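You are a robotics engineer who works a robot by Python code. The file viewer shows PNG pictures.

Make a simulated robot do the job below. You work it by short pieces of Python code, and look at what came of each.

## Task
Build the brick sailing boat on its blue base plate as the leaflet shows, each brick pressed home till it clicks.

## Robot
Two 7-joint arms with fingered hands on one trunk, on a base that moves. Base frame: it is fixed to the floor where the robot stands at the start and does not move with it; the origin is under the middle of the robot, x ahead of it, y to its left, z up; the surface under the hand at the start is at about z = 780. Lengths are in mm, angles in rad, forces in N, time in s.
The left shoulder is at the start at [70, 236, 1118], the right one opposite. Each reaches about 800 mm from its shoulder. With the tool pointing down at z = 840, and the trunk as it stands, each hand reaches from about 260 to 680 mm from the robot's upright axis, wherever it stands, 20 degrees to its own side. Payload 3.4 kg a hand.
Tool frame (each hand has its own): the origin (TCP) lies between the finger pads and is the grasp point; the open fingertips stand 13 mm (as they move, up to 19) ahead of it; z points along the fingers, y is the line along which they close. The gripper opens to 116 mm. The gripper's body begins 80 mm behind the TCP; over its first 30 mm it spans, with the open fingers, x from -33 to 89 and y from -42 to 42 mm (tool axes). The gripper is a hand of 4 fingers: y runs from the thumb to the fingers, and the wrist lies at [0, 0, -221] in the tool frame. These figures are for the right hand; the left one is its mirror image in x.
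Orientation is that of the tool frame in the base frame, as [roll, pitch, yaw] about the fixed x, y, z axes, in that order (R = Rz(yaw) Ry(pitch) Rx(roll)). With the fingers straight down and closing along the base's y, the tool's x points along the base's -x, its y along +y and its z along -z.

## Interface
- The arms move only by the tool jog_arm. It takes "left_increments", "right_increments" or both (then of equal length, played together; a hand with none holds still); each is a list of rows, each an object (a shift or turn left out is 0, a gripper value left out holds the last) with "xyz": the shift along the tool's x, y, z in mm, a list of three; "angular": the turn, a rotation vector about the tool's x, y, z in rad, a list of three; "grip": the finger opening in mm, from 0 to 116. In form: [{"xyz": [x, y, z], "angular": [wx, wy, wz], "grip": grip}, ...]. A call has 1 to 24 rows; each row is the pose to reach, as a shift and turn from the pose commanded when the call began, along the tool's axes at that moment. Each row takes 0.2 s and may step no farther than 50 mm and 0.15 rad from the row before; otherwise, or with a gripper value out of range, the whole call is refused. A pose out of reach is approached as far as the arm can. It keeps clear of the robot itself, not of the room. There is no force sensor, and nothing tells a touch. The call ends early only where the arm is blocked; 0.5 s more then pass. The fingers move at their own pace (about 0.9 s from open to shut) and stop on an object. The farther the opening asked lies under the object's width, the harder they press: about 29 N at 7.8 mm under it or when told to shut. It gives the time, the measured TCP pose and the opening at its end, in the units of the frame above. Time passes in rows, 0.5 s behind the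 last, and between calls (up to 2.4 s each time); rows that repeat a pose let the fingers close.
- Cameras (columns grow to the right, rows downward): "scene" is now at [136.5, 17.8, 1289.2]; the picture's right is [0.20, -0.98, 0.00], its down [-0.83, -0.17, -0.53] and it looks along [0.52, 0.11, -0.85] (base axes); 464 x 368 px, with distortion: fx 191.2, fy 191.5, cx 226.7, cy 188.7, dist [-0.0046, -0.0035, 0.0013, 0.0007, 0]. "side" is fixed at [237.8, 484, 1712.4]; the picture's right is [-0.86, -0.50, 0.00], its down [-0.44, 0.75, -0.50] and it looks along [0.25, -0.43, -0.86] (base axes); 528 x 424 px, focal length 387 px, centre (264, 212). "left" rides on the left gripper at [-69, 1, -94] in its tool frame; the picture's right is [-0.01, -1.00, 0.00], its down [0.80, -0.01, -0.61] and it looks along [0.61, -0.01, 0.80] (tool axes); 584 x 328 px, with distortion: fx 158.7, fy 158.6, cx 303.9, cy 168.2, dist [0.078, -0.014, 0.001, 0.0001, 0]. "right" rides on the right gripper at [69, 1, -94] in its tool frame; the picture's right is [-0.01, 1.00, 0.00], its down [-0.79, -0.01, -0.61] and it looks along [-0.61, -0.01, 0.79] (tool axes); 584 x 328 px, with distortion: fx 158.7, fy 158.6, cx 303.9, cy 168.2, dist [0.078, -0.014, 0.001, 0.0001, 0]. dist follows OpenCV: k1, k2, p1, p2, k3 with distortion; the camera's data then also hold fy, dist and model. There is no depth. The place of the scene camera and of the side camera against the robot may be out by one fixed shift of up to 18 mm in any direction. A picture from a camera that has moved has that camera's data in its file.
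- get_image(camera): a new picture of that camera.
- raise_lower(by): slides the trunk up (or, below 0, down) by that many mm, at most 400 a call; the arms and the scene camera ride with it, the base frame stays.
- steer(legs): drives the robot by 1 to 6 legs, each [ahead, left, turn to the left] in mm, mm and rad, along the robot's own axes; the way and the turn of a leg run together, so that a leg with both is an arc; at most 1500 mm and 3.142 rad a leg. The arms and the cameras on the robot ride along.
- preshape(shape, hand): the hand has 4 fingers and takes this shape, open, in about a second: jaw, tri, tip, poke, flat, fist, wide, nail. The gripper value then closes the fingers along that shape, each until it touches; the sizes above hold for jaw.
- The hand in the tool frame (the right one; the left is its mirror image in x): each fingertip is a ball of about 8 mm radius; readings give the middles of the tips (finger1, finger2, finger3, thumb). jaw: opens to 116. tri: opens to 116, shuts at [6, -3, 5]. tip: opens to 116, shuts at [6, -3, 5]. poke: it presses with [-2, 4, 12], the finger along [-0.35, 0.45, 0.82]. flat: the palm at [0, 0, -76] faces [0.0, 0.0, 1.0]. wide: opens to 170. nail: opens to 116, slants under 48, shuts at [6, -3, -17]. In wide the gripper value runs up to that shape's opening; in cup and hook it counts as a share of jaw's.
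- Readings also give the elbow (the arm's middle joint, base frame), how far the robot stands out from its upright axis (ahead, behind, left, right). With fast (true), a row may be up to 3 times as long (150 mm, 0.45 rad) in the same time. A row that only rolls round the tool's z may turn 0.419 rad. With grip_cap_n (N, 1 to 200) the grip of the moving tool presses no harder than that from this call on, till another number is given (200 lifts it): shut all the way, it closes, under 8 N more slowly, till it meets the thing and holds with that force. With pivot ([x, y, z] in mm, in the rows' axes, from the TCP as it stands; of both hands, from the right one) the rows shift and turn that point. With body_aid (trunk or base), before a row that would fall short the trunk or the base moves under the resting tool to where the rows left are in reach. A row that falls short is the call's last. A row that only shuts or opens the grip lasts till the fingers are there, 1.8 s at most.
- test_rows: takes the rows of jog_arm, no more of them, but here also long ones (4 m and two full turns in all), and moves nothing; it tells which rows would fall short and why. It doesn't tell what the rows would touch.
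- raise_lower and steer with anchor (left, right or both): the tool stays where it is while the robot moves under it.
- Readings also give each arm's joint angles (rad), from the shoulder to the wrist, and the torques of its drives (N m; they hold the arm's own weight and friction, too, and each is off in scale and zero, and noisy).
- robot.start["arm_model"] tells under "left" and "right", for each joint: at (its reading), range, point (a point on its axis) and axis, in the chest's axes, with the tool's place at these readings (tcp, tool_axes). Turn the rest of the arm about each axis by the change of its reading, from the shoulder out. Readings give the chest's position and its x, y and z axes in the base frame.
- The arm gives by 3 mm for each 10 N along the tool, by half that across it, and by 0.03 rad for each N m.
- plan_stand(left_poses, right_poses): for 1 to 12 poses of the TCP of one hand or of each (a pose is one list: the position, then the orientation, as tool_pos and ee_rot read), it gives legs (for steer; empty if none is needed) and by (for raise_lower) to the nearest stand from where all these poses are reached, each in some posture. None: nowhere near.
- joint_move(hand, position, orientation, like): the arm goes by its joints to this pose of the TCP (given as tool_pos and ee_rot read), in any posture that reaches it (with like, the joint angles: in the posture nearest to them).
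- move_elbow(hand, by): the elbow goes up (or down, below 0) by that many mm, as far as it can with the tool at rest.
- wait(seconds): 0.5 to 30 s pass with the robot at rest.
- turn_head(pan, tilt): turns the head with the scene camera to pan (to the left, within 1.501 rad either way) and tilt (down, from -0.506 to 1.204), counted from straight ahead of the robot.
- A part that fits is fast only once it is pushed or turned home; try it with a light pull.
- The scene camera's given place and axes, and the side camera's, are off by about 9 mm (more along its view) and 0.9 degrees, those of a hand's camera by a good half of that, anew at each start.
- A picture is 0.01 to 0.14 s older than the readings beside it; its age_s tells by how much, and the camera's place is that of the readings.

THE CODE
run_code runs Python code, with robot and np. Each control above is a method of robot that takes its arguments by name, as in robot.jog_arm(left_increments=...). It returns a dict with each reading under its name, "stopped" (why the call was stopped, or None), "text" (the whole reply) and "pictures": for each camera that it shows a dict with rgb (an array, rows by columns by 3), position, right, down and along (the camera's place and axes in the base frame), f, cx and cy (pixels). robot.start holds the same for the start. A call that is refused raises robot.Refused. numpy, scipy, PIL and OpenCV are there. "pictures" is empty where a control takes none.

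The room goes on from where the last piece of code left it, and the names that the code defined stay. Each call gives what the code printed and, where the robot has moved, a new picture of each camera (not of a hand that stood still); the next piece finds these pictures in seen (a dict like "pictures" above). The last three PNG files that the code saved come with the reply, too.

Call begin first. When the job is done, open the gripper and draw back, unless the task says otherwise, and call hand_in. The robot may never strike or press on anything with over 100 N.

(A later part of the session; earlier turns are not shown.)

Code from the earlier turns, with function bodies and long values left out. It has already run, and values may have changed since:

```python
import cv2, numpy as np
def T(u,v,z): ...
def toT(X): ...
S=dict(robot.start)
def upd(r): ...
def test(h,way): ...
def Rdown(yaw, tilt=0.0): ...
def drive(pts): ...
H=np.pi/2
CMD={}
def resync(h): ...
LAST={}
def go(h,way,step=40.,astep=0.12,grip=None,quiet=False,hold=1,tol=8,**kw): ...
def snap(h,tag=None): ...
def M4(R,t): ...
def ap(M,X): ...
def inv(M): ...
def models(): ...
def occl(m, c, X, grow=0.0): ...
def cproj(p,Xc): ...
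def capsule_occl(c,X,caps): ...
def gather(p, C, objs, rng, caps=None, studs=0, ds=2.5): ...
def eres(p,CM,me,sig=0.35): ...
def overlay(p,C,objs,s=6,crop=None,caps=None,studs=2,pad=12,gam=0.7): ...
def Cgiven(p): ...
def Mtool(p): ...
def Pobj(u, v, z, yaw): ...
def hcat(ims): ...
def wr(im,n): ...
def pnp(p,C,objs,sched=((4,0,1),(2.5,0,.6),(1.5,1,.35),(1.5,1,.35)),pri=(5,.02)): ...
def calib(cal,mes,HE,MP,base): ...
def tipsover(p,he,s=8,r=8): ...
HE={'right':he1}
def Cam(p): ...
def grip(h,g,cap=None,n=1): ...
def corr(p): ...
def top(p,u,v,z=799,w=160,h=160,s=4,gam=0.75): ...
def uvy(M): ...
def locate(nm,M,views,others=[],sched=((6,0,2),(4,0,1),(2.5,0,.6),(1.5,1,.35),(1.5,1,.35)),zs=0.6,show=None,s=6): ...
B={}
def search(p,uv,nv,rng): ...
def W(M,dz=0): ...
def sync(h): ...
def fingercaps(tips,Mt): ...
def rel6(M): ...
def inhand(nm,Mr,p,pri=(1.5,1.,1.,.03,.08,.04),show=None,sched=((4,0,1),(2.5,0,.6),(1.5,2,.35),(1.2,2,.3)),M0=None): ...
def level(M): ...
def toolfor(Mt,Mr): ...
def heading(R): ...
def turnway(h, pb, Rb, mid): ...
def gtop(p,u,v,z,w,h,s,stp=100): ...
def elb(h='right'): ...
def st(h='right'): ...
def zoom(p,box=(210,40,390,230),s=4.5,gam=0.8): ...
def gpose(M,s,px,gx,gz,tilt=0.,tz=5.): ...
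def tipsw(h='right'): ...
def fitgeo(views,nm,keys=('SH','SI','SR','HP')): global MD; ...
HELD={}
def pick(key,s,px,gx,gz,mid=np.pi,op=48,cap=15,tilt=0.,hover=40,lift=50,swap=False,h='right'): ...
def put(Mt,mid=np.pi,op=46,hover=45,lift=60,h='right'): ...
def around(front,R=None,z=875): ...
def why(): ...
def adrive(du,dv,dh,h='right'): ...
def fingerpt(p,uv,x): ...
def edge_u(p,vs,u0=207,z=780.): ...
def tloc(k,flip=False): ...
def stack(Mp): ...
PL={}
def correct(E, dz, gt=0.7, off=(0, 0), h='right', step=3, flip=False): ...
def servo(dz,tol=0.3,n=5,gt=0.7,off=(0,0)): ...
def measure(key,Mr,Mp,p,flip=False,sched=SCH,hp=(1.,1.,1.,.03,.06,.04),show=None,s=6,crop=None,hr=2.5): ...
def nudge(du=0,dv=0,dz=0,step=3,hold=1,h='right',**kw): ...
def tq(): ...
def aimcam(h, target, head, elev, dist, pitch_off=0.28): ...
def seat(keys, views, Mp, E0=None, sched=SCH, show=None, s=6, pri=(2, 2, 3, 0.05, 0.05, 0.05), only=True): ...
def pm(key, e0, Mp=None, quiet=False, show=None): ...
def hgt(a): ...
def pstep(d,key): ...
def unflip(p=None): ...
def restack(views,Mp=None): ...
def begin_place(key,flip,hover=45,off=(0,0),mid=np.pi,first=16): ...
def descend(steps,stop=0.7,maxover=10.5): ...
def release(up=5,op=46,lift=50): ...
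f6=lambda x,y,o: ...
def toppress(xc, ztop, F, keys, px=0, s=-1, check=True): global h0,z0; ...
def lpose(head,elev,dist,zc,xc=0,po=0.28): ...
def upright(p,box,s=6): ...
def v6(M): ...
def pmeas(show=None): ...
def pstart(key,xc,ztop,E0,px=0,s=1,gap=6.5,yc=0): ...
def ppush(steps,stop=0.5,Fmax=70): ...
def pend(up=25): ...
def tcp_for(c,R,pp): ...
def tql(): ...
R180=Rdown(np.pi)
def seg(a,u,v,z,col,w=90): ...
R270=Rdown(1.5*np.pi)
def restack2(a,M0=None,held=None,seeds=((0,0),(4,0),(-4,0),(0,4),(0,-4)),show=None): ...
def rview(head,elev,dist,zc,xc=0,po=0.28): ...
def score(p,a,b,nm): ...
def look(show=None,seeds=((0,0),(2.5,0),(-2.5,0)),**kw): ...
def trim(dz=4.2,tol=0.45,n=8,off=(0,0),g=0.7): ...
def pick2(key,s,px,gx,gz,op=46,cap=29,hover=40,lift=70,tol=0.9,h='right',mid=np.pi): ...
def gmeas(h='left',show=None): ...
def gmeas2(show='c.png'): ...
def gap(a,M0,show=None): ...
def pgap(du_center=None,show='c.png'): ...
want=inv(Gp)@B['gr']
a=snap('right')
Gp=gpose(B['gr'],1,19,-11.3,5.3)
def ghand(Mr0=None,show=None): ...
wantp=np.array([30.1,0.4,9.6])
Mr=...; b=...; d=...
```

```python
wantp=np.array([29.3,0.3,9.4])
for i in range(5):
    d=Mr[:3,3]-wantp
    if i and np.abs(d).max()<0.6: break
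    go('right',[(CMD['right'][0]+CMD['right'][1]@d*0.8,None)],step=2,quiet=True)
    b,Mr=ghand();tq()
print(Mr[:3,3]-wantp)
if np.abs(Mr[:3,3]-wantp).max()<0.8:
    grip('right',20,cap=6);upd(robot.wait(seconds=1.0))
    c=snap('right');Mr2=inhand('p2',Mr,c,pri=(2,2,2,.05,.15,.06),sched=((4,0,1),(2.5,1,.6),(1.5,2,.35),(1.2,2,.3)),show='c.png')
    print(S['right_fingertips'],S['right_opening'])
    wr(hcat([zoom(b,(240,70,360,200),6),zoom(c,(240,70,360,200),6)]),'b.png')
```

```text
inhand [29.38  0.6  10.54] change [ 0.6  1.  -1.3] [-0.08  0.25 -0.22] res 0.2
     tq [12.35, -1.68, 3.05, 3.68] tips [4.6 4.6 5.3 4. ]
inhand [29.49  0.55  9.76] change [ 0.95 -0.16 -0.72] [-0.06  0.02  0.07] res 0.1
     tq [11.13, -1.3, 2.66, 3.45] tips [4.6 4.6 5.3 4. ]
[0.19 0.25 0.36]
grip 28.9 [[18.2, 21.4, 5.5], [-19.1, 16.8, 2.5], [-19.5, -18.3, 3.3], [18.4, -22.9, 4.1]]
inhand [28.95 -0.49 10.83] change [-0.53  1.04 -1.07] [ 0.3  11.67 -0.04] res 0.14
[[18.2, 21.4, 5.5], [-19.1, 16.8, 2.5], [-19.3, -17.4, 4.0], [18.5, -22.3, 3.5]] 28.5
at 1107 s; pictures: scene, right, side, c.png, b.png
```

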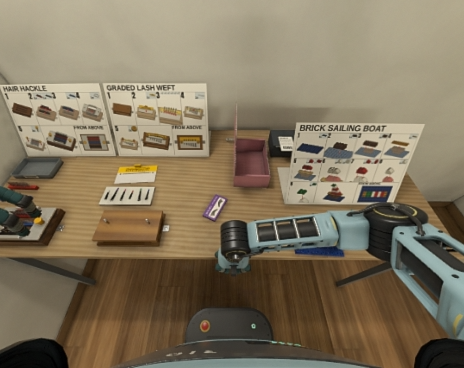

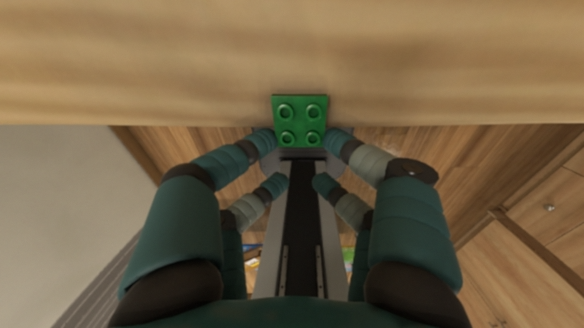

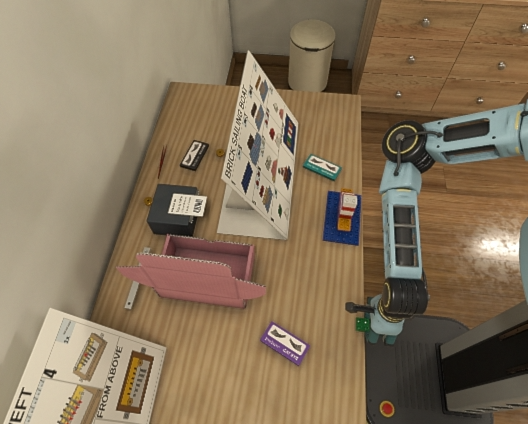

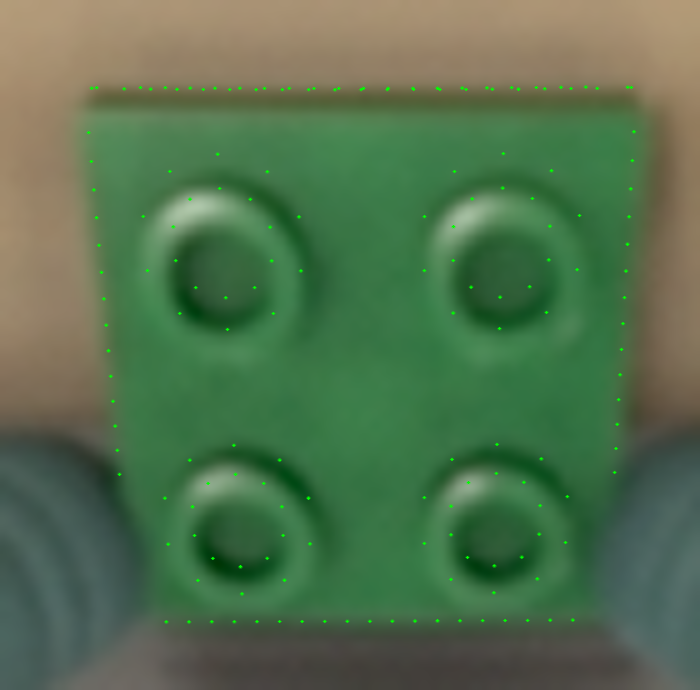

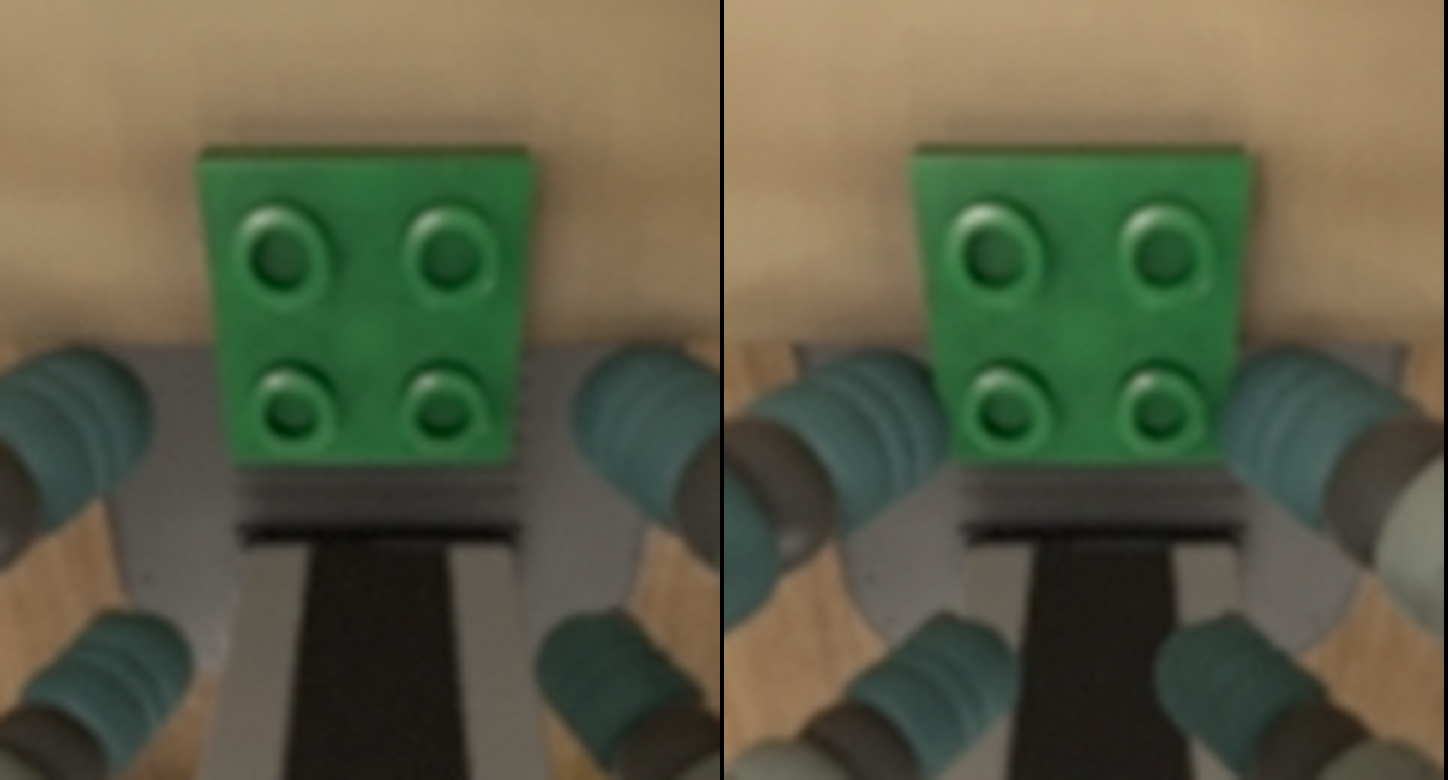

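```python
GS=((2,1,.6),(1.5,2,.4),(1.2,2,.3),(1.2,2,.3))
def gin(M,show='c.png'):
    c=snap('right');M=inhand('p2',M,c,pri=(1.5,1.5,1.5,.03,.04,.05),sched=GS,show=show);print('   ',rel6(M4(np.diag([1,-1,-1.]),[0,0,0])@M),S['right_fingertips']);return c,M
c0,Mr2=gin(Mr)
grip('right',20,cap=14);upd(robot.wait(seconds=1.0));c1,Mr2=gin(Mr2)
nudge(dz=6,step=2);print();c2,Mr2=gin(Mr2)
wr(hcat([zoom(x,(255,80,350,165),6) for x in (c0,c1,c2)]),'b.png')
```

```text
inhand [29.59 -0.38  9.59] change [0.1  0.94 0.17] [-0.1   1.08 -0.2 ] res 0.14
    [29.59  0.38 -9.59  0.11  1.16  0.2 ] [[18.2, 21.4, 5.5], [-19.1, 16.8, 2.5], [-19.3, -17.4, 4.0], [18.5, -22.3, 3.5]]
grip 25.9 [[18.2, 21.4, 5.5], [-18.6, 11.2, 1.7], [-19.5, -10.6, 2.7], [18.2, -21.4, 3.9]]
inhand [29.57  0.01  9.5 ] change [-0.02 -0.4   0.09] [0.24 0.08 0.12] res 0.16
    [29.57 -0.01 -9.5   0.35  1.24  0.32] [[18.2, 21.4, 5.5], [-18.9, 9.5, 2.1], [-19.5, -10.6, 2.7], [18.2, -21.4, 3.9]]
  cmd [183.15 104.78 794.29] read [182.09 106.25 794.6 ] 
inhand [29.5  -0.06  9.78] change [-0.07  0.07 -0.28] [0.02 0.26 0.06] res 0.18
    [29.5   0.06 -9.78  0.37  1.5   0.37] [[18.2, 21.4, 5.5], [-18.9, 9.5, 2.1], [-19.5, -10.6, 2.7], [18.2, -21.4, 3.9]]
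at 1110 s; pictures: scene, right, side, c.png, b.png
```

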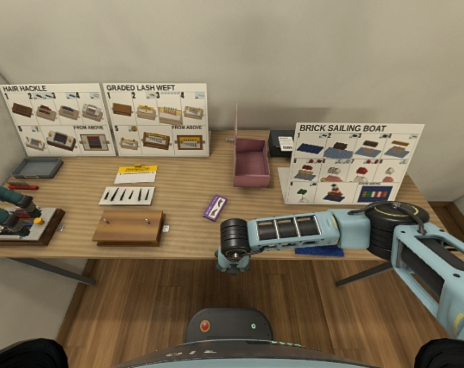

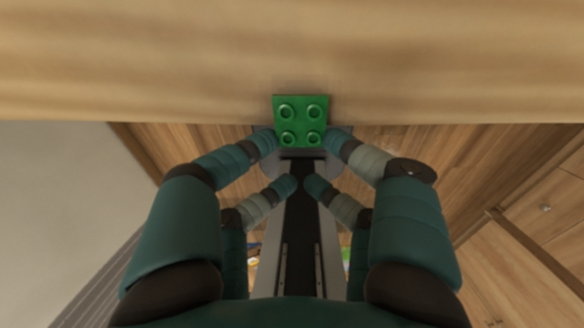

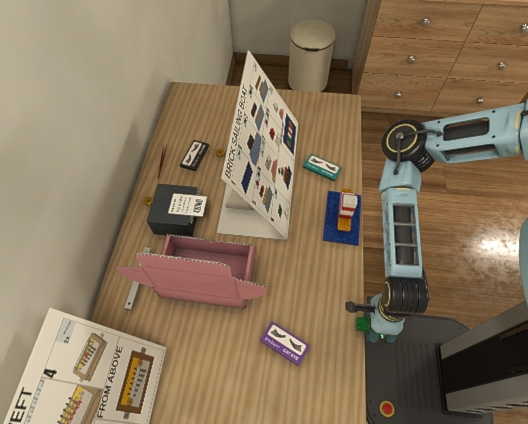

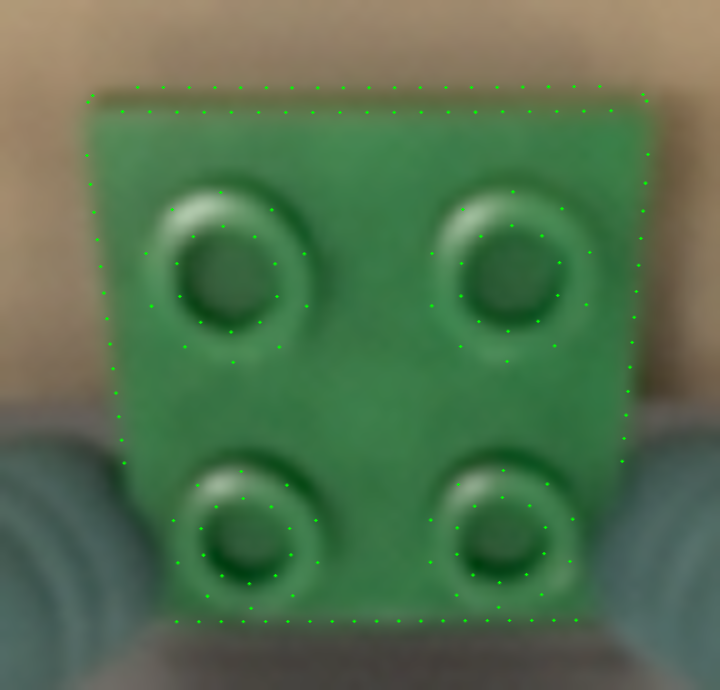

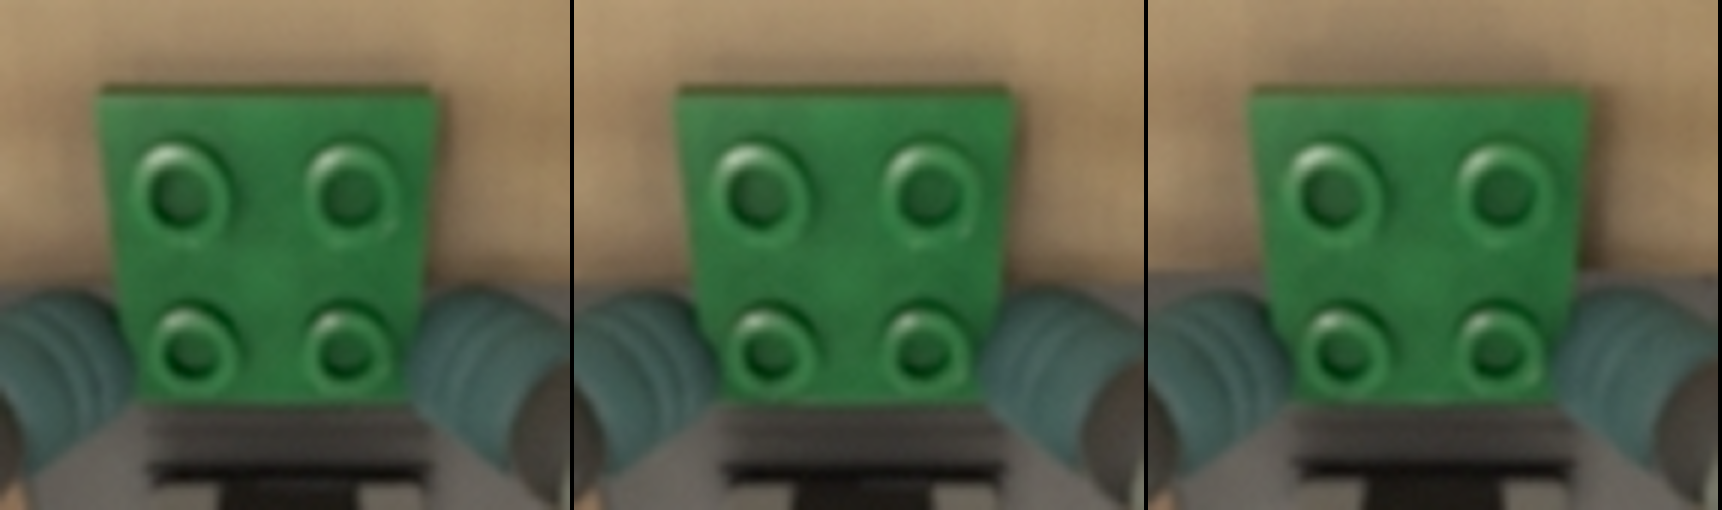

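```python
nudge(dz=12,step=3);print();nudge(du=90,dz=5,step=10);print();c3,Mr2=gin(Mr2)
go('right',[(T(285,60,860),Rdown(1.25*np.pi)),(T(280,-20,950),R270)],step=15,astep=0.07);c4,Mr2=gin(Mr2)
go('right',[(T(264,-183,960),R270)],step=15);c5,Mr2=gin(Mr2)
HELD['right']=('gr',Mr2)
restack2(c5,None,HELD['right'],show='b.png');st()
```

```text
cmd [183.15 104.78 806.29] read [182.24 105.31 806.4 ] 
  cmd [273.15 104.78 811.29] read [272.54 107.08 811.3 ] 
inhand [29.6   0.04  9.41] change [ 0.09 -0.09  0.37] [-0.15  0.3   0.41] res 0.23
    [29.6  -0.04 -9.41  0.22  1.8   0.78] [[18.2, 21.4, 5.5], [-18.9, 9.5, 2.1], [-19.5, -10.6, 2.7], [18.2, -21.4, 3.9]]
right at [278.32 -19.54 951.4 ] err [-1.68  0.46  1.4 ] mrad [ 2. -2. -3.] open 25.1
inhand [30.1   0.08  8.87] change [ 0.48 -0.05  0.55] [-0.57  4.05 -0.17] res 0.17
    [30.1  -0.08 -8.87 -0.38  5.85  0.63] [[18.2, 21.4, 5.5], [-18.9, 9.5, 2.1], [-19.5, -10.6, 2.7], [18.2, -21.4, 3.9]]
right at [ 262.02 -182.94  961.1 ] err [-1.98  0.06  1.1 ] mrad [ 3. -4. -3.] open 25.4
inhand [29.94  0.01  8.47] change [-0.2   0.07  0.39] [-1.27  1.96 -0.12] res 0.3
    [29.94 -0.01 -8.47 -1.66  7.8   0.56] [[18.8, 20.9, 4.6], [-18.9, 9.5, 2.1], [-19.5, -10.6, 2.7], [18.2, -21.4, 3.9]]
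  seed 0 0 [ 263.57 -186.13  780.87   -2.66] 475.0
  seed 4 0 [ 263.54 -189.11  780.17   -2.47] 304.0
  seed -4 0 [ 263.55 -186.14  780.84   -2.65] 472.0
  seed 0 4 [ 263.57 -186.13  780.87   -2.66] 479.0
  seed 0 -4 [ 263.55 -186.14  780.85   -2.65] 475.0
tcp [ 262.02 -182.94  961.1 ] elbow [  40.43 -390.19 1224.3 ] q [1.4, 1.367, -1.59, 2.192, -1.709, 1.435, -2.293] chest z 1240.8
at 1122 s; pictures: scene, right, side, c.png, b.png
```

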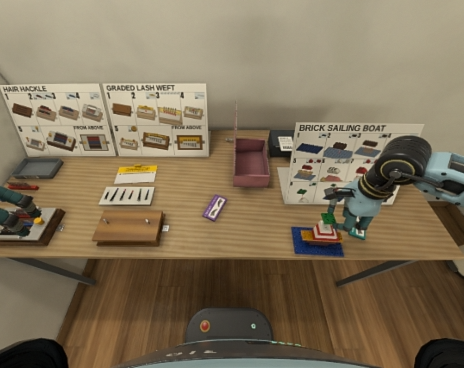

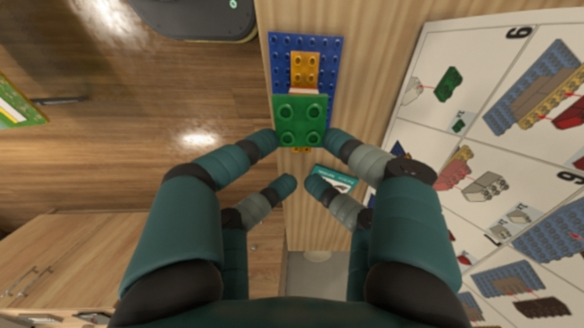

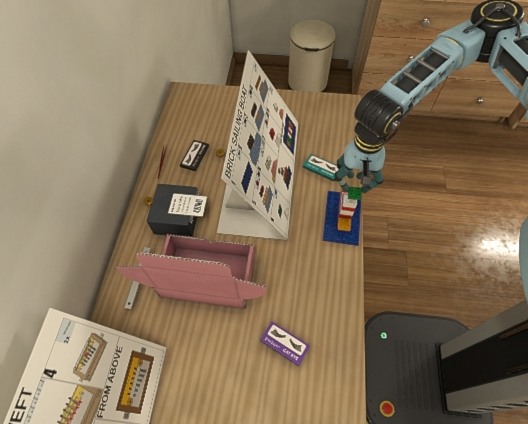

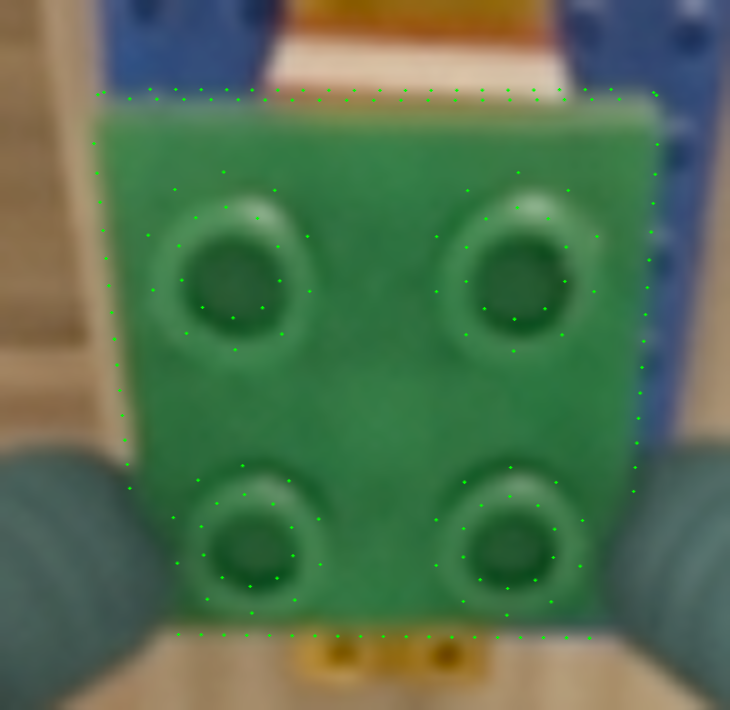

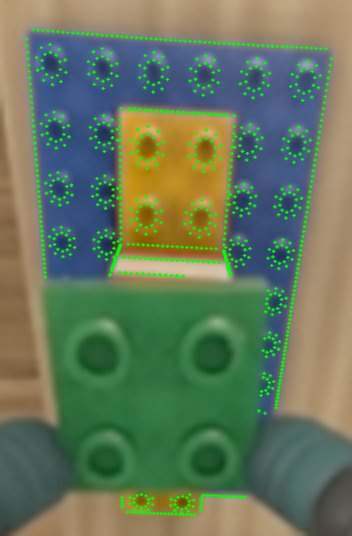

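```python
def holes(p,M):
    he=HE['right'];P3=ap(inv(he)@M,np.array([[8,8,9.5],[8,-8,9.5],[-8,8,9.5],[-8,-8,9.5]]));uv=cproj(p,P3);out=[]
    g=cv2.resize(p['rgb'][...,1].astype(np.float32),None,fx=8,fy=8,interpolation=cv2.INTER_CUBIC)
    for x,y in uv:
        for it in range(3):
            X,Y=int((x+.5)*8),int((y+.5)*8);R_=52;w=g[Y-R_:Y+R_+1,X-R_:X+R_+1];yy,xx=np.mgrid[-R_:R_+1,-R_:R_+1];rr=np.hypot(xx,yy)
            lo=np.median(w[rr<22]);hi=np.median(w[(rr>46)&(rr<R_)]);m=(w<(lo+hi)/2)&(rr<R_)
            x=(X+xx[m].mean()+.5)/8-.5;y=(Y+yy[m].mean()+.5)/8-.5
        out.append((x,y))
    return np.array(out)
Mref=Mr.copy()
for nm_,c in (('open',b),('c0',c0),('c2',c2),('c3',c3),('c4',c4),('c5',c5)):
    hs=holes(c,Mref);print(nm_,hs.ravel().round(2),'len',(hs[2:,1]-hs[:2,1]).mean().round(2),'w',abs(hs[0,0]-hs[1,0]).round(2),abs(hs[2,0]-hs[3,0]).round(2))
print(rel6(M4(np.diag([1,-1,-1.]),[0,0,0])@Mref))
wr(hcat([zoom(x,(262,82,340,158),6) for x in (c0,c4,c5)]),'b.png')
```

```text
open [286.01 113.21 314.49 113.22 287.82 139.16 313.44 139.17] len 25.95 w 28.48 25.62
c0 [284.26 112.92 313.02 112.86 286.21 139.18 312.21 139.15] len 26.28 w 28.76 26.0
c2 [285.02 112.85 313.81 112.7  286.86 139.39 312.7  139.06] len 26.45 w 28.8 25.84
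c3 [285.07 112.87 313.84 112.67 286.45 141.41 312.68 140.4 ] len 28.13 w 28.77 26.23
c4 [285.11 112.55 314.01 112.29 286.06 139.09 313.07 138.97] len 26.62 w 28.91 27.01
c5 [285.04 112.36 313.76 112.24 285.95 139.15 312.81 138.97] len 26.76 w 28.72 26.86
[29.49 -0.55 -9.76  0.21  0.08  0.39]
at 1122 s; pictures: b.png
```

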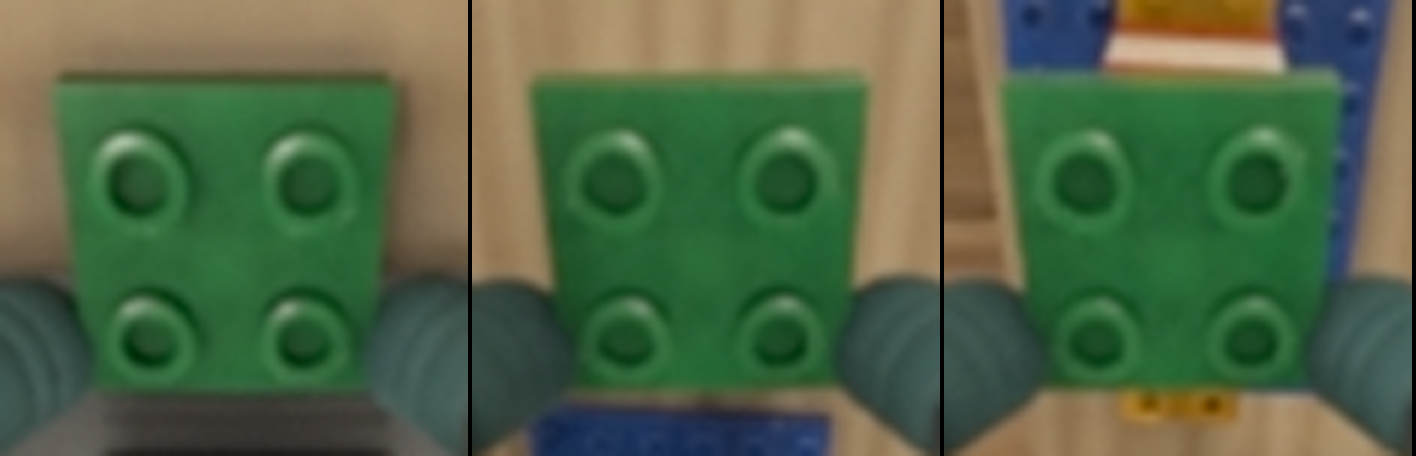

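```python
Mg=inhand('p2',Mref,c2,pri=(1,1,.5,.01,.006,.03),sched=GS[1:]);print(rel6(M4(np.diag([1,-1,-1.]),[0,0,0])@Mg))
Mg2=inhand('p2',Mg,c5,pri=(.3,.5,.3,.008,.005,.02),sched=((1.0,2,.3),(1.0,2,.3)),show='d.png');print(rel6(M4(np.diag([1,-1,-1.]),[0,0,0])@Mg2))
HELD['right']=('gr',Mg)
_look=look
def look(show=None,**kw):
    if PL['key']=='gr': kw.setdefault('hp',(.25,.5,.25,.008,.005,.02));kw.setdefault('hr',1.0)
    return _look(show=show,**kw)
begin_place('gr',True,hover=32,first=16)
servo(8,tol=0.6,n=2);wr(LAST['mk'](5),'c.png');tq()
```

```text
inhand [29.61 -0.02  9.64] change [0.12 0.57 0.12] [-0.    0.22 -0.06] res 0.22
[29.61  0.02 -9.64  0.21  0.29  0.33]
inhand [29.65 -0.09  9.35] change [0.04 0.08 0.29] [-0.01  0.16 -0.04] res 0.27
[29.65  0.09 -9.35  0.19  0.45  0.3 ]
right at [ 262.17 -183.33  949.6 ] err [-1.35  0.41 -0.04] mrad [ 0.  1. -2.] open 25.4
right at [ 262.92 -183.11  933.6 ] err [-0.6   0.63 -0.04] mrad [ 0.  1. -2.] open 25.4
E [ 1.39  0.87 15.41 -0.48 -0.11 -0.34] | hand [29.38 -0.04  9.51] | plate [ 262.87 -185.15  780.86   -2.64] res [0.19, 0.16, 0.13, 0.26, 0.43, 0.29, 0.2, 0.23] [767, 409, 768]
tcp [ 262.92 -183.11  933.6 ] elbow [  42.96 -392.15 1220.3 ] q [1.346, 1.346, -1.62, 2.161, -1.766, 1.375, -2.243] chest z 1240.8
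E [-1.95 -0.6   7.92 -0.11 -0.23  0.32] | hand [29.51 -0.13  9.6 ] | plate [ 263.8  -185.02  780.83   -2.64] res [0.13, 0.12, 0.22, 0.65, 0.78, 0.06, 0.14, 0.06] [715, 716, 713]
E [ 1.1   0.47  8.56 -0.07 -0.1   0.26] | hand [29.5  -0.14  9.66] | plate [ 263.72 -185.27  779.38   -2.54] res [0.14, 0.14, 0.13, 0.09, 0.63, 0.14, 0.07] [734, 732, 732]
     tq [9.81, 0.6, 3.42, 1.27] tips [4.6 2.1 2.7 3.9]
at 1127 s; pictures: scene, right, side, d.png, c.png
```

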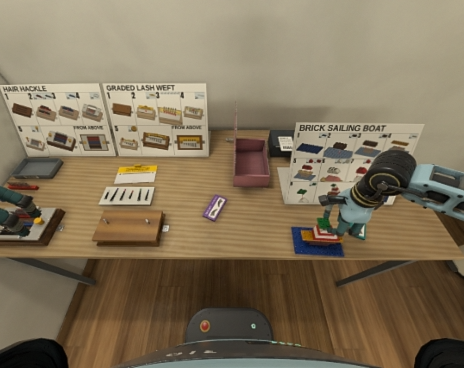

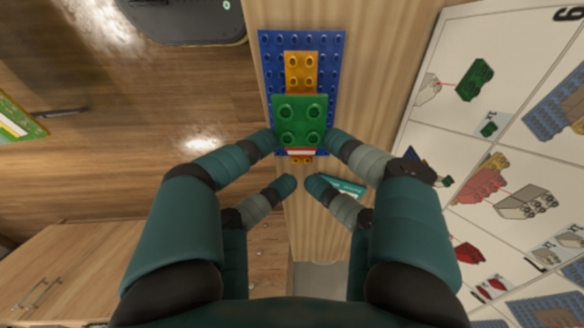

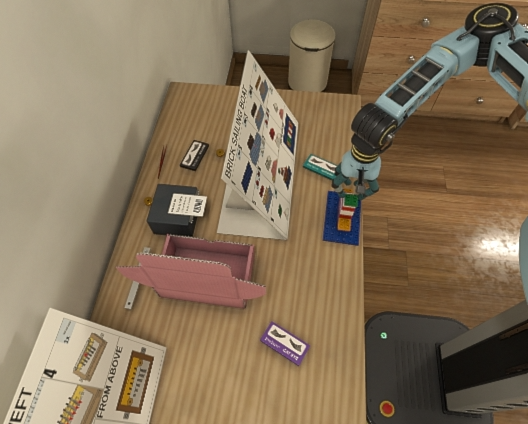

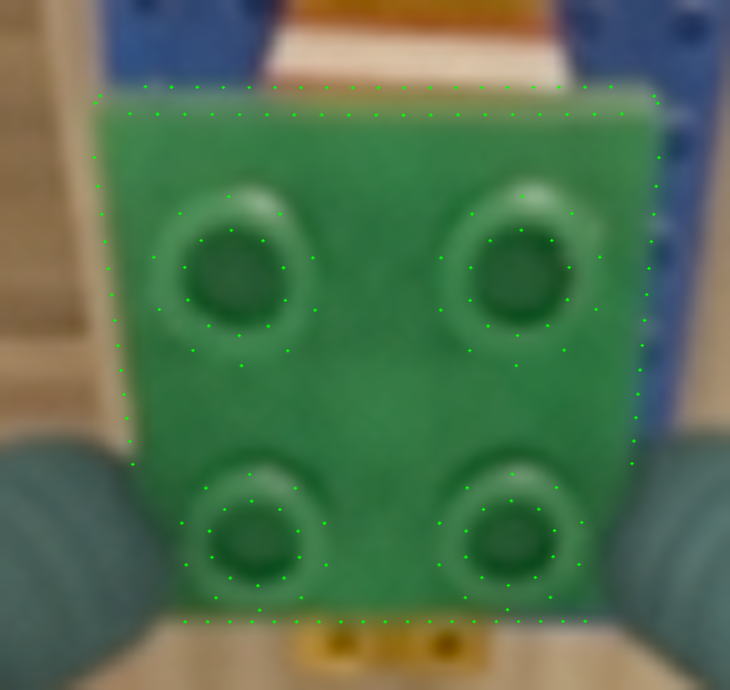

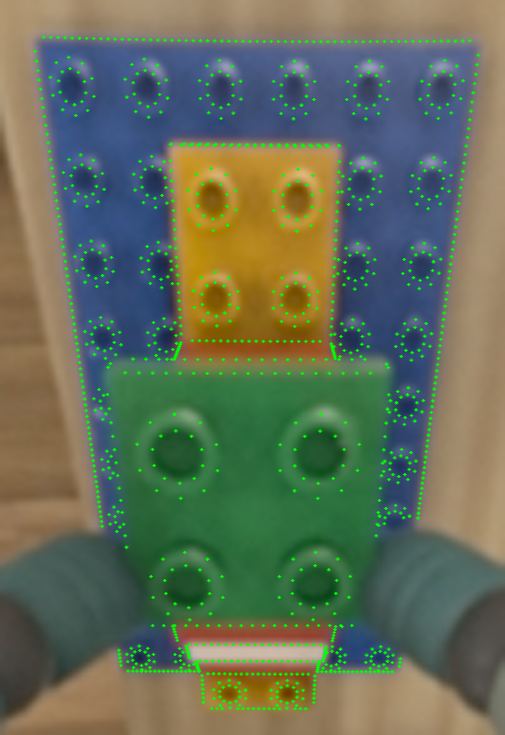

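```python
def edges_g(p):
    g=p['rgb'].astype(float);col=g[:,292:307].mean(1);gn=col[:,1]/(col.sum(1)+1e-6)
    f=np.interp(np.arange(85,155,0.1),np.arange(len(gn)),gn);x=np.arange(85,155,0.1);m=f>0.435
    return round(x[m][0],1),round(x[m][-1],1)
ok=trim(dz=5.2,tol=0.4,n=8,off=(0.2,0));print(ok,edges_g(PL['pic']),holes(PL['pic'],Mg).ravel().round(1));tq()
if ok:
    e=descend([-1.2,-1.2,-1.2],maxover=1.8);print(edges_g(PL['pic']),holes(PL['pic'],Mg).ravel().round(1))
wr(LAST['mk'](5),'c.png')
```

```text
E [-0.25  0.65  5.74 -0.17  0.24 -0.2 ] | hand [29.51 -0.13  9.6 ] | plate [ 262.83 -184.57  780.45   -2.5 ] res [0.13, 0.16, 0.16, 1.18, 0.64, 0.06, 0.12, 0.06] [728, 730, 731]
E [-0.27  0.55  5.36 -0.23  0.33 -0.13] | hand [29.49 -0.14  9.54] | plate [ 262.83 -184.46  780.54   -2.53] res [0.12, 0.11, 0.16, 0.97, 0.61, 0.09, 0.05, 0.06] [747, 746, 741]
E [ 0.42  0.62  3.96  0.28 -0.13 -0.02] | hand [29.51 -0.14  9.59] | plate [ 262.84 -185.28  781.66   -2.57] res [0.1, 0.15, 0.12, 0.19, 0.86, 0.06, 0.1, 0.12] [750, 753, 464]
E [ 0.55 -0.25  4.93  0.27 -0.32 -0.23] | hand [29.51 -0.12  9.71] | plate [ 264.02 -184.84  780.66   -2.55] res [0.15, 0.17, 0.17, 0.08, 0.62, 0.03, 0.06, 0.21] [742, 745, 741]
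E [-0.01 -0.73  5.77 -0.25 -0.39  0.3 ] | hand [29.53 -0.13  9.72] | plate [ 262.63 -184.27  780.87   -2.62] res [0.15, 0.16, 0.14, 0.18, 0.76, 0.08, 0.07, 0.2] [724, 725, 723]
E [ 0.86 -0.62  4.7   0.12  0.18  0.29] | hand [29.53 -0.14  9.62] | plate [ 264.29 -184.89  781.84   -2.53] res [0.16, 0.14, 0.13, 0.19, 0.8, 0.02, 0.15, 0.13] [760, 762, 761]
E [ 0.13  0.49  6.04  0.09  0.17 -0.15] | hand [29.52 -0.14  9.67] | plate [ 262.8  -185.13  780.72   -2.62] res [0.13, 0.11, 0.14, 0.21, 0.7, 0.06, 0.09, 0.19] [773, 774, 770]
E [ 0.18  0.36  5.3   0.1   0.18 -0.1 ] | hand [29.53 -0.14  9.59] | plate [ 262.87 -184.88  781.07   -2.62] res [0.13, 0.15, 0.12, 0.28, 0.69, 0.13, 0.22, 0.03] [774, 775, 770]
True (np.float64(95.1), np.float64(145.9)) [284.9 112.3 313.6 112.2 285.6 139.4 312.8 138.9]
     tq [9.79, 0.74, 3.49, 1.12] tips [4.6 2.1 2.7 3.9]
  cmd [ 262.31 -183.64  921.54] read [ 264.23 -181.82  921.3 ] E [-0.03  0.31  4.34 -0.    0.36 -0.08] | hand [29.52 -0.15  9.52] | plate [ 264.85 -184.8   779.82   -2.59] res [0.13, 0.12, 0.12, 0.89, 0.67, 0.08, 0.14, 0.16] [734, 734, 734]
     over 0.2 F 1     tq [10.07, 1.02, 3.56, 1.4] tips [4.6 2.1 2.7 3.9]
  cmd [ 262.31 -183.64  920.34] read [ 261.48 -182.16  920.9 ] E [-0.36 -0.65  2.98  0.09  0.43 -0.25] | hand [29.48 -0.04  9.61] | plate [ 263.04 -185.19  780.62   -2.61] res [0.12, 0.14, 0.24, 0.44, 0.99, 0.09, 0.21, 0.17] [737, 738, 420]
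     over 0.1 F 0     tq [9.8, 0.81, 3.26, 1.2] tips [5.  2.1 2.7 3.9]
  cmd [ 262.31 -183.64  919.14] read [ 262.   -181.95  919.5 ] E [ 0.66 -0.19  1.82 -0.03  0.63 -0.26] | hand [29.49 -0.19  9.4 ] | plate [ 263.07 -184.29  780.67   -2.48] res [0.15, 0.12, 0.15, 0.78, 0.89, 0.15, 0.23, 0.08] [754, 451, 752]
     over -0.1 F 0     tq [9.2, 1.0, 3.07, 1.3] tips [5.5 2.1 2.7 3.9]
(np.float64(95.2), np.float64(145.9)) [284.6 113.4 313.7 113.1 285.2 139.8 312.8 139.4]
at 1139 s; pictures: scene, right, side, c.png
```

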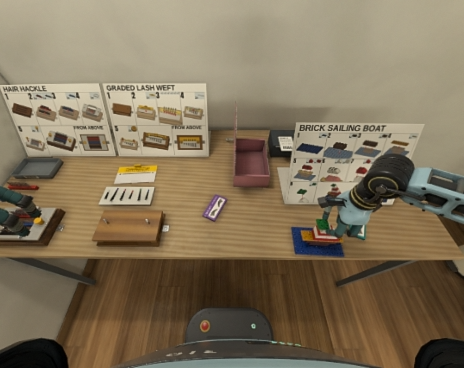

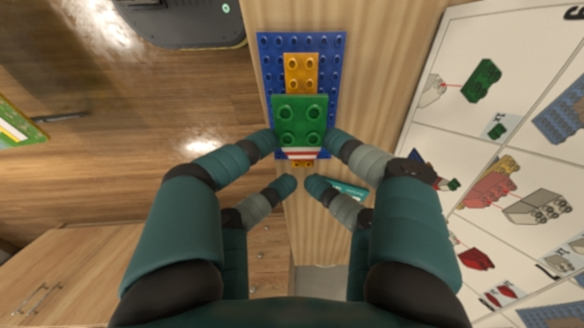

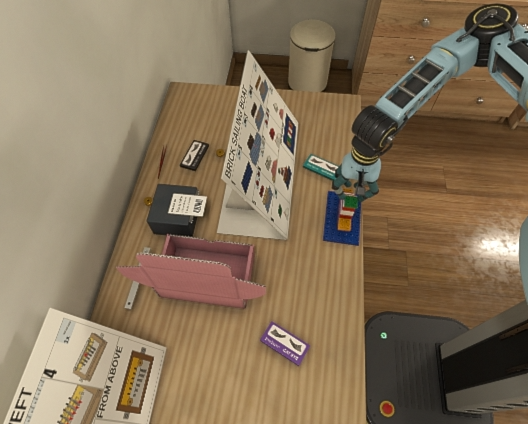

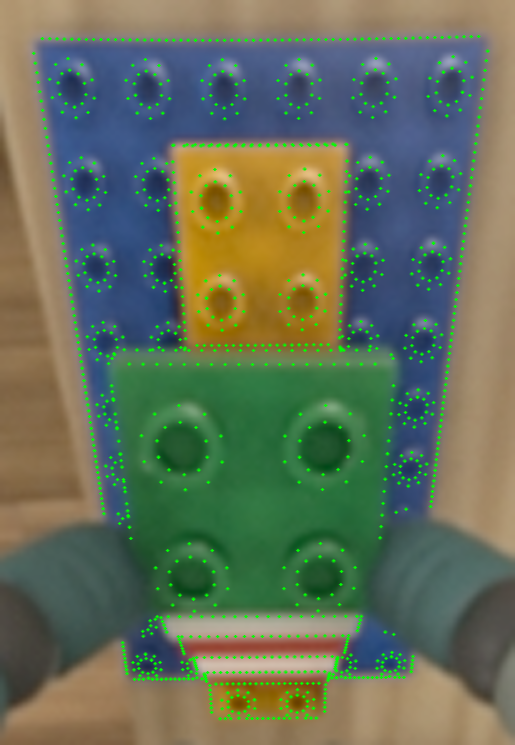

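```python
grip('right',20,cap=24);upd(robot.wait(seconds=0.5))
def look(show=None,**kw):
    if PL['key']=='gr': kw.setdefault('hp',(.4,.5,.7,.015,.015,.02));kw.setdefault('hr',1.2)
    return _look(show=show,**kw)
ims=[]
def gstep(d):
    if d: nudge(dz=d,step=1.5)
    e=rel6(look());PL['Mr0']=PL['Mr'].copy();print('   ',edges_g(PL['pic']),holes(PL['pic'],PL['Mr']).ravel().round(1),end='');tq();ims.append(zoom(PL['pic'],(262,82,340,165),5));return e
gstep(0);gstep(-1.3);gstep(-1.3);wr(hcat(ims),'b.png')
```

```text
grip 23.7 [[18.8, 20.8, 5.5], [-19.6, 7.9, 0.3], [-18.7, -8.2, 0.9], [18.2, -21.4, 3.9]]
E [ 0.52 -0.12  2.07  0.    1.35 -0.45] | hand [29.61 -0.15  9.25] | plate [ 263.09 -184.28  780.66   -2.48] res [0.1, 0.12, 0.14, 1.04, 0.92, 0.13, 0.16, 0.05] [747, 742, 752]
    (np.float64(95.2), np.float64(145.8)) [284.6 113.4 313.7 113.3 285.1 139.8 312.8 139.4]     tq [9.27, 0.9, 3.12, 0.84] tips [5.5 0.8 2.2 3.9]
  cmd [ 262.31 -183.64  917.84] read [ 263.08 -182.74  918.1 ] E [ 0.45 -0.04  1.95  0.03  3.7   0.04] | hand [29.52 -0.33  7.9 ] | plate [ 263.87 -185.01  780.61   -2.5 ] res [0.18, 0.15, 0.15, 0.22, 1.08, 0.03, 0.2, 0.08] [751, 748, 416]
    (np.float64(96.1), np.float64(146.7)) [283.9 115.9 313.3 115.8 285.2 141.5 312.6 141.6]     tq [8.98, 1.0, 3.0, 0.86] tips [ 4.4  0.3 -0.1  3.9]
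  cmd [ 262.31 -183.64  916.54] read [ 263.13 -182.87  917.7 ] E [ 0.32 -0.02  2.47 -0.05  5.31 -0.24] | hand [29.9  -0.02  7.31] | plate [ 264.32 -184.77  780.26   -2.63] res [0.2, 0.14, 0.12, 0.1, 0.92, 0.1, 0.04, 0.03] [767, 769, 770]
    (np.float64(95.4), np.float64(146.3)) [284.5 115.7 314.2 115.6 285.4 140.9 313.  141.1]     tq [8.79, 1.03, 2.77, 0.51] tips [ 4.4 -0.1 -0.1  3.4]
at 1142 s; pictures: scene, side, b.png
```

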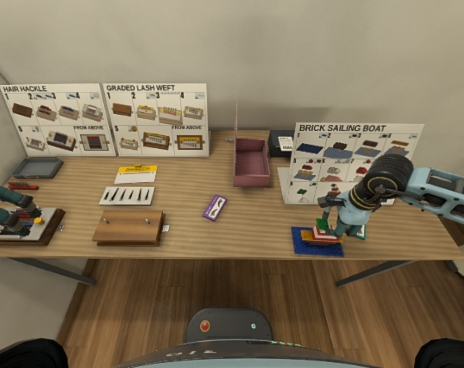

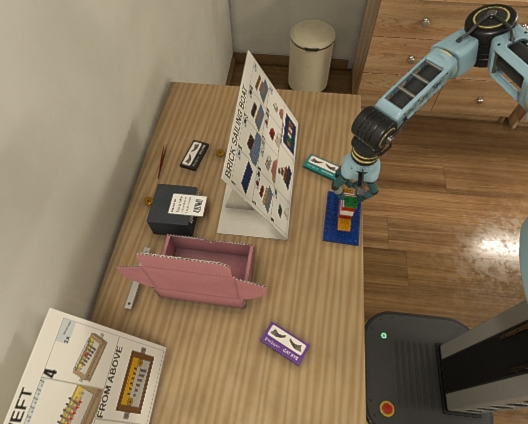

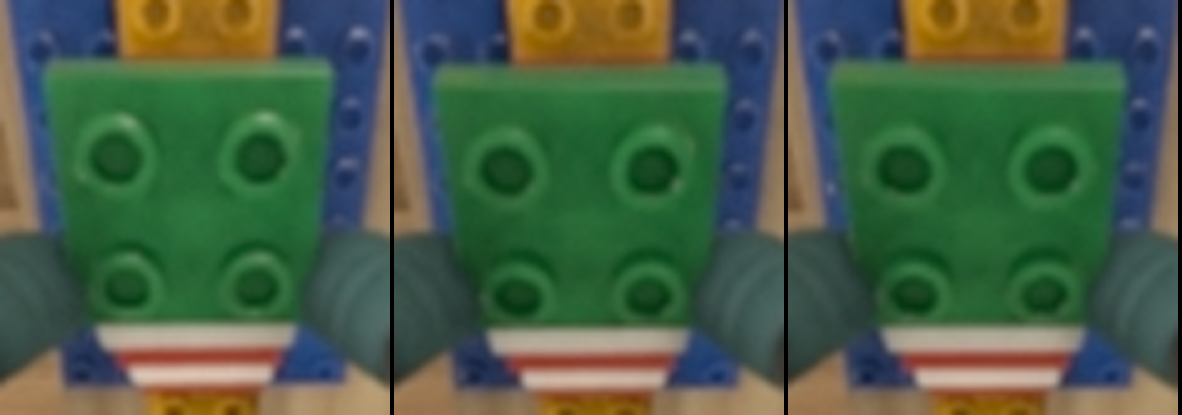

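```python
resync('left');st('left')
for hd,el,di in ((-0.8,0.1,230),(-1.0,0.1,230),(-0.6,0.1,230)):
    w=lpose(hd,el,di,128,-28);print(hd,toT(w[0]),'wrist',toT(w[0]-221*w[1][:,2]))
    wayL=[(T(250,150,1020),Rdown(np.pi-0.5,-0.2)),(T(220,0,980),w[1]),w];print(test('left',wayL)[:330])
print()
for tl_ in (-1.35,-1.1):
    Rq=Rdown(H,tl_);p=ap(PL['Mp'],[-60,0,155])
    print(tl_,test('left',[(T(250,150,1020),Rdown(np.pi-0.7,-0.3)),(T(260,50,960),Rq),(p,Rq)])[:330])
```

```text
tcp [ 173.72  529.59 1100.6 ] elbow [-111.08  613.17 1251.5 ] q [1.548, 1.88, -1.255, 2.248, 1.766, -1.794, -1.189] chest z 1240.8
-0.8 [185.53 -72.91 960.3 ] wrist [  42.54   74.31 1042.27]
every row is in reach
left fingertips at the last pose, as now bent (base frame): [[186.0, -24.0, 941.0], [199.0, -29.0, 976.0], [224.0, 31.0, 976.0], [210.0, 37.0, 941.0]]
-1.0 [203.79 -58.68 960.3 ] wrist [  92.9   114.02 1042.27]
every row is in reach
left fingertips at the last pose, as now bent (base frame): [[191.0, 0.0, 941.0], [203.0, -8.0, 976.0], [240.0, 47.0, 976.0], [228.0, 55.0, 941.0]]
-0.6 [170.46 -90.49 960.3 ] wrist [   1.07   25.39 1042.27]
left hand would fall short: row 3 (row 3: the arm would meet the robot's body; short by 79.0 mm and 0.0 rad; another posture of the arm reaches the last pose; with body_aid the robot looks for a place from which the rows are in reach)
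left fingertips at the last pose, as now bent (base frame): [[185.0, -48.0, 941.0], [199.0, -51

-1.35 every row is in reach
left fingertips at the last pose, as now bent (base frame): [[266.0, -24.0, 915.0], [269.0, -31.0, 953.0], [330.0, -5.0, 953.0], [326.0, 3.0, 916.0]]
-1.1 every row is in reach
left fingertips at the last pose, as now bent (base frame): [[264.0, -19.0, 916.0], [271.0, -35.0, 950.0], [332.0, -9.0, 950.0], [324.0, 8.0, 916.0]]
at 1143 s; pictures: scene, side
```

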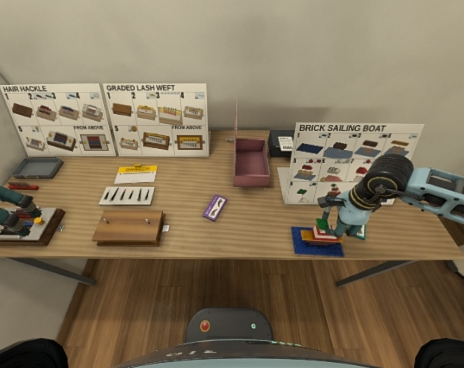

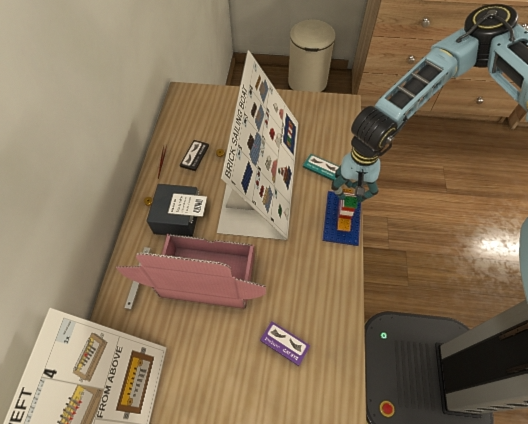

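```python
ims=[]
for d in (1.5,1.5,1.5): gstep(d)
wr(hcat(ims),'b.png')
```

```text
cmd [ 262.31 -183.64  918.04] read [ 261.98 -183.79  918.2 ] E [ 0.31 -0.01  2.33  0.14  7.81 -0.08] | hand [30.42  0.13  7.23] | plate [ 263.06 -185.42  781.01   -2.76] res [0.27, 0.16, 0.14, 0.3, 0.63, 0.14, 0.11, 0.22] [737, 736, 441]
    (np.float64(95.0), np.float64(145.8)) [284.7 115.5 314.3 115.6 285.8 140.8 312.9 140.8]     tq [9.16, 1.29, 3.06, 0.82] tips [4.4 0.2 0.6 3.4]
  cmd [ 262.31 -183.64  919.54] read [ 262.96 -184.54  919.  ] E [ 0.08 -0.12  3.41  0.19  7.64 -0.18] | hand [30.4   0.13  7.56] | plate [ 263.99 -186.14  780.34   -3.1 ] res [0.19, 0.16, 0.23, 0.21, 0.84, 0.02, 0.04, 0.1] [750, 748, 400]
    (np.float64(95.0), np.float64(145.6)) [284.9 114.8 314.3 114.9 285.3 140.  313.  140.1]     tq [10.41, 0.71, 3.86, 1.73] tips [4.9 1.4 1.4 3.4]
  cmd [ 262.31 -183.64  921.04] read [ 263.17 -182.02  922.1 ] E [-0.2  -0.2   4.69  0.19  5.37  1.08] | hand [29.96 -0.24  7.78] | plate [ 264.31 -184.33  781.92   -2.81] res [0.22, 0.14, 0.15, 0.1, 0.55, 0.06, 0.06, 0.13] [751, 398, 757]
    (np.float64(95.8), np.float64(146.1)) [284.2 114.4 313.1 114.  285.  140.3 312.7 139.9]     tq [10.06, 1.3, 3.61, 1.43] tips [4.8 1.4 1.4 3.5]
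at 1147 s; pictures: scene, right, side, b.png
```

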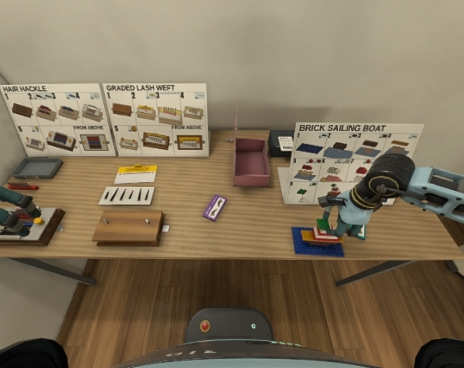

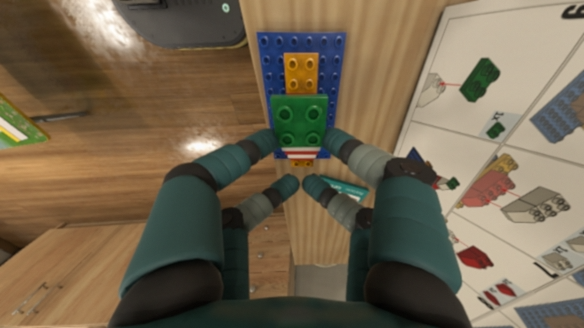

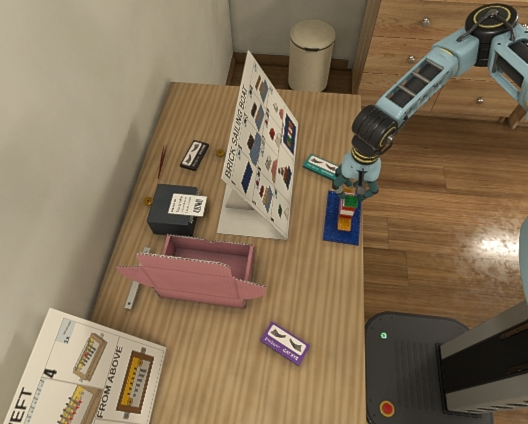

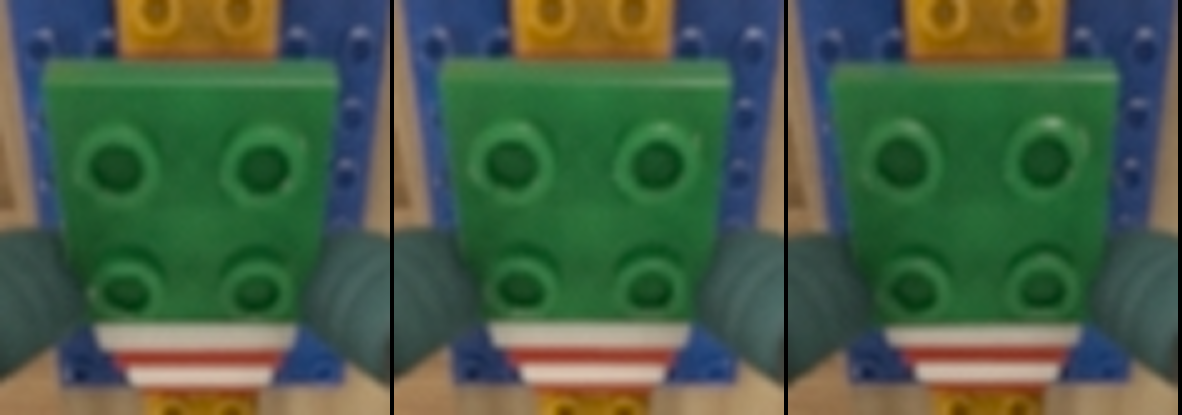

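```python
ims=[]
gstep(2);gstep(4);wr(hcat(ims),'b.png')
w=lpose(-0.85,0.06,215,134,-28)
wayL=[(T(250,150,1020),Rdown(np.pi-0.5,-0.2)),(T(220,0,980),w[1]),w];t=test('left',wayL);print(t[:300])
if t.startswith('every'):
    go('left',wayL,step=30);l5=snap('left');wr(upright(l5,(255,70,355,160),10),'c.png');look()
```

```text
cmd [ 262.31 -183.64  923.04] read [ 264.05 -183.27  922.7 ] E [-0.57  0.54  6.72  0.08  4.23  0.87] | hand [29.77 -0.24  8.16] | plate [ 264.19 -186.22  780.13   -2.86] res [0.19, 0.13, 0.16, 0.07, 0.98, 0.06, 0.05, 0.09] [769, 771, 459]
    (np.float64(95.8), np.float64(146.0)) [284.3 114.4 313.3 114.  285.1 140.3 312.7 139.9]     tq [10.34, 1.17, 3.34, 1.45] tips [4.8 1.4 1.2 3.5]
  cmd [ 262.31 -183.64  927.04] read [ 261.2  -182.81  927.9 ] E [-0.45 -0.31 10.66 -0.25  3.55  1.05] | hand [29.6  -0.14  8.72] | plate [ 262.22 -185.96  780.8    -2.91] res [0.24, 0.12, 0.15, 0.1, 0.67, 0.06, 0.11, 0.37] [754, 755, 753]
    (np.float64(95.8), np.float64(146.0)) [284.3 114.4 313.3 114.  285.3 140.3 312.7 140.1]     tq [10.15, 0.05, 3.33, 0.88] tips [4.8 1.4 1.2 3.5]
every row is in reach
left fingertips at the last pose, as now bent (base frame): [[199.0, -25.0, 943.0], [210.0, -31.0, 978.0], [239.0, 29.0, 978.0], [226.0, 35.0, 943.0]]
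left at [196.69 -78.23 961.6 ] err [0.26 1.74 0.6 ] mrad [ 6.  1. -2.] open 49.6
E [ 1.07  0.14 10.06 -0.39  3.7   1.2 ] | hand [29.56  0.13  8.79] | plate [ 262.7  -186.46  780.97   -2.93] res [0.17, 0.13, 0.15, 0.06, 0.65, 0.23, 0.06] [757, 758, 759]
at 1156 s; pictures: scene, right, left, side, b.png, c.png
```

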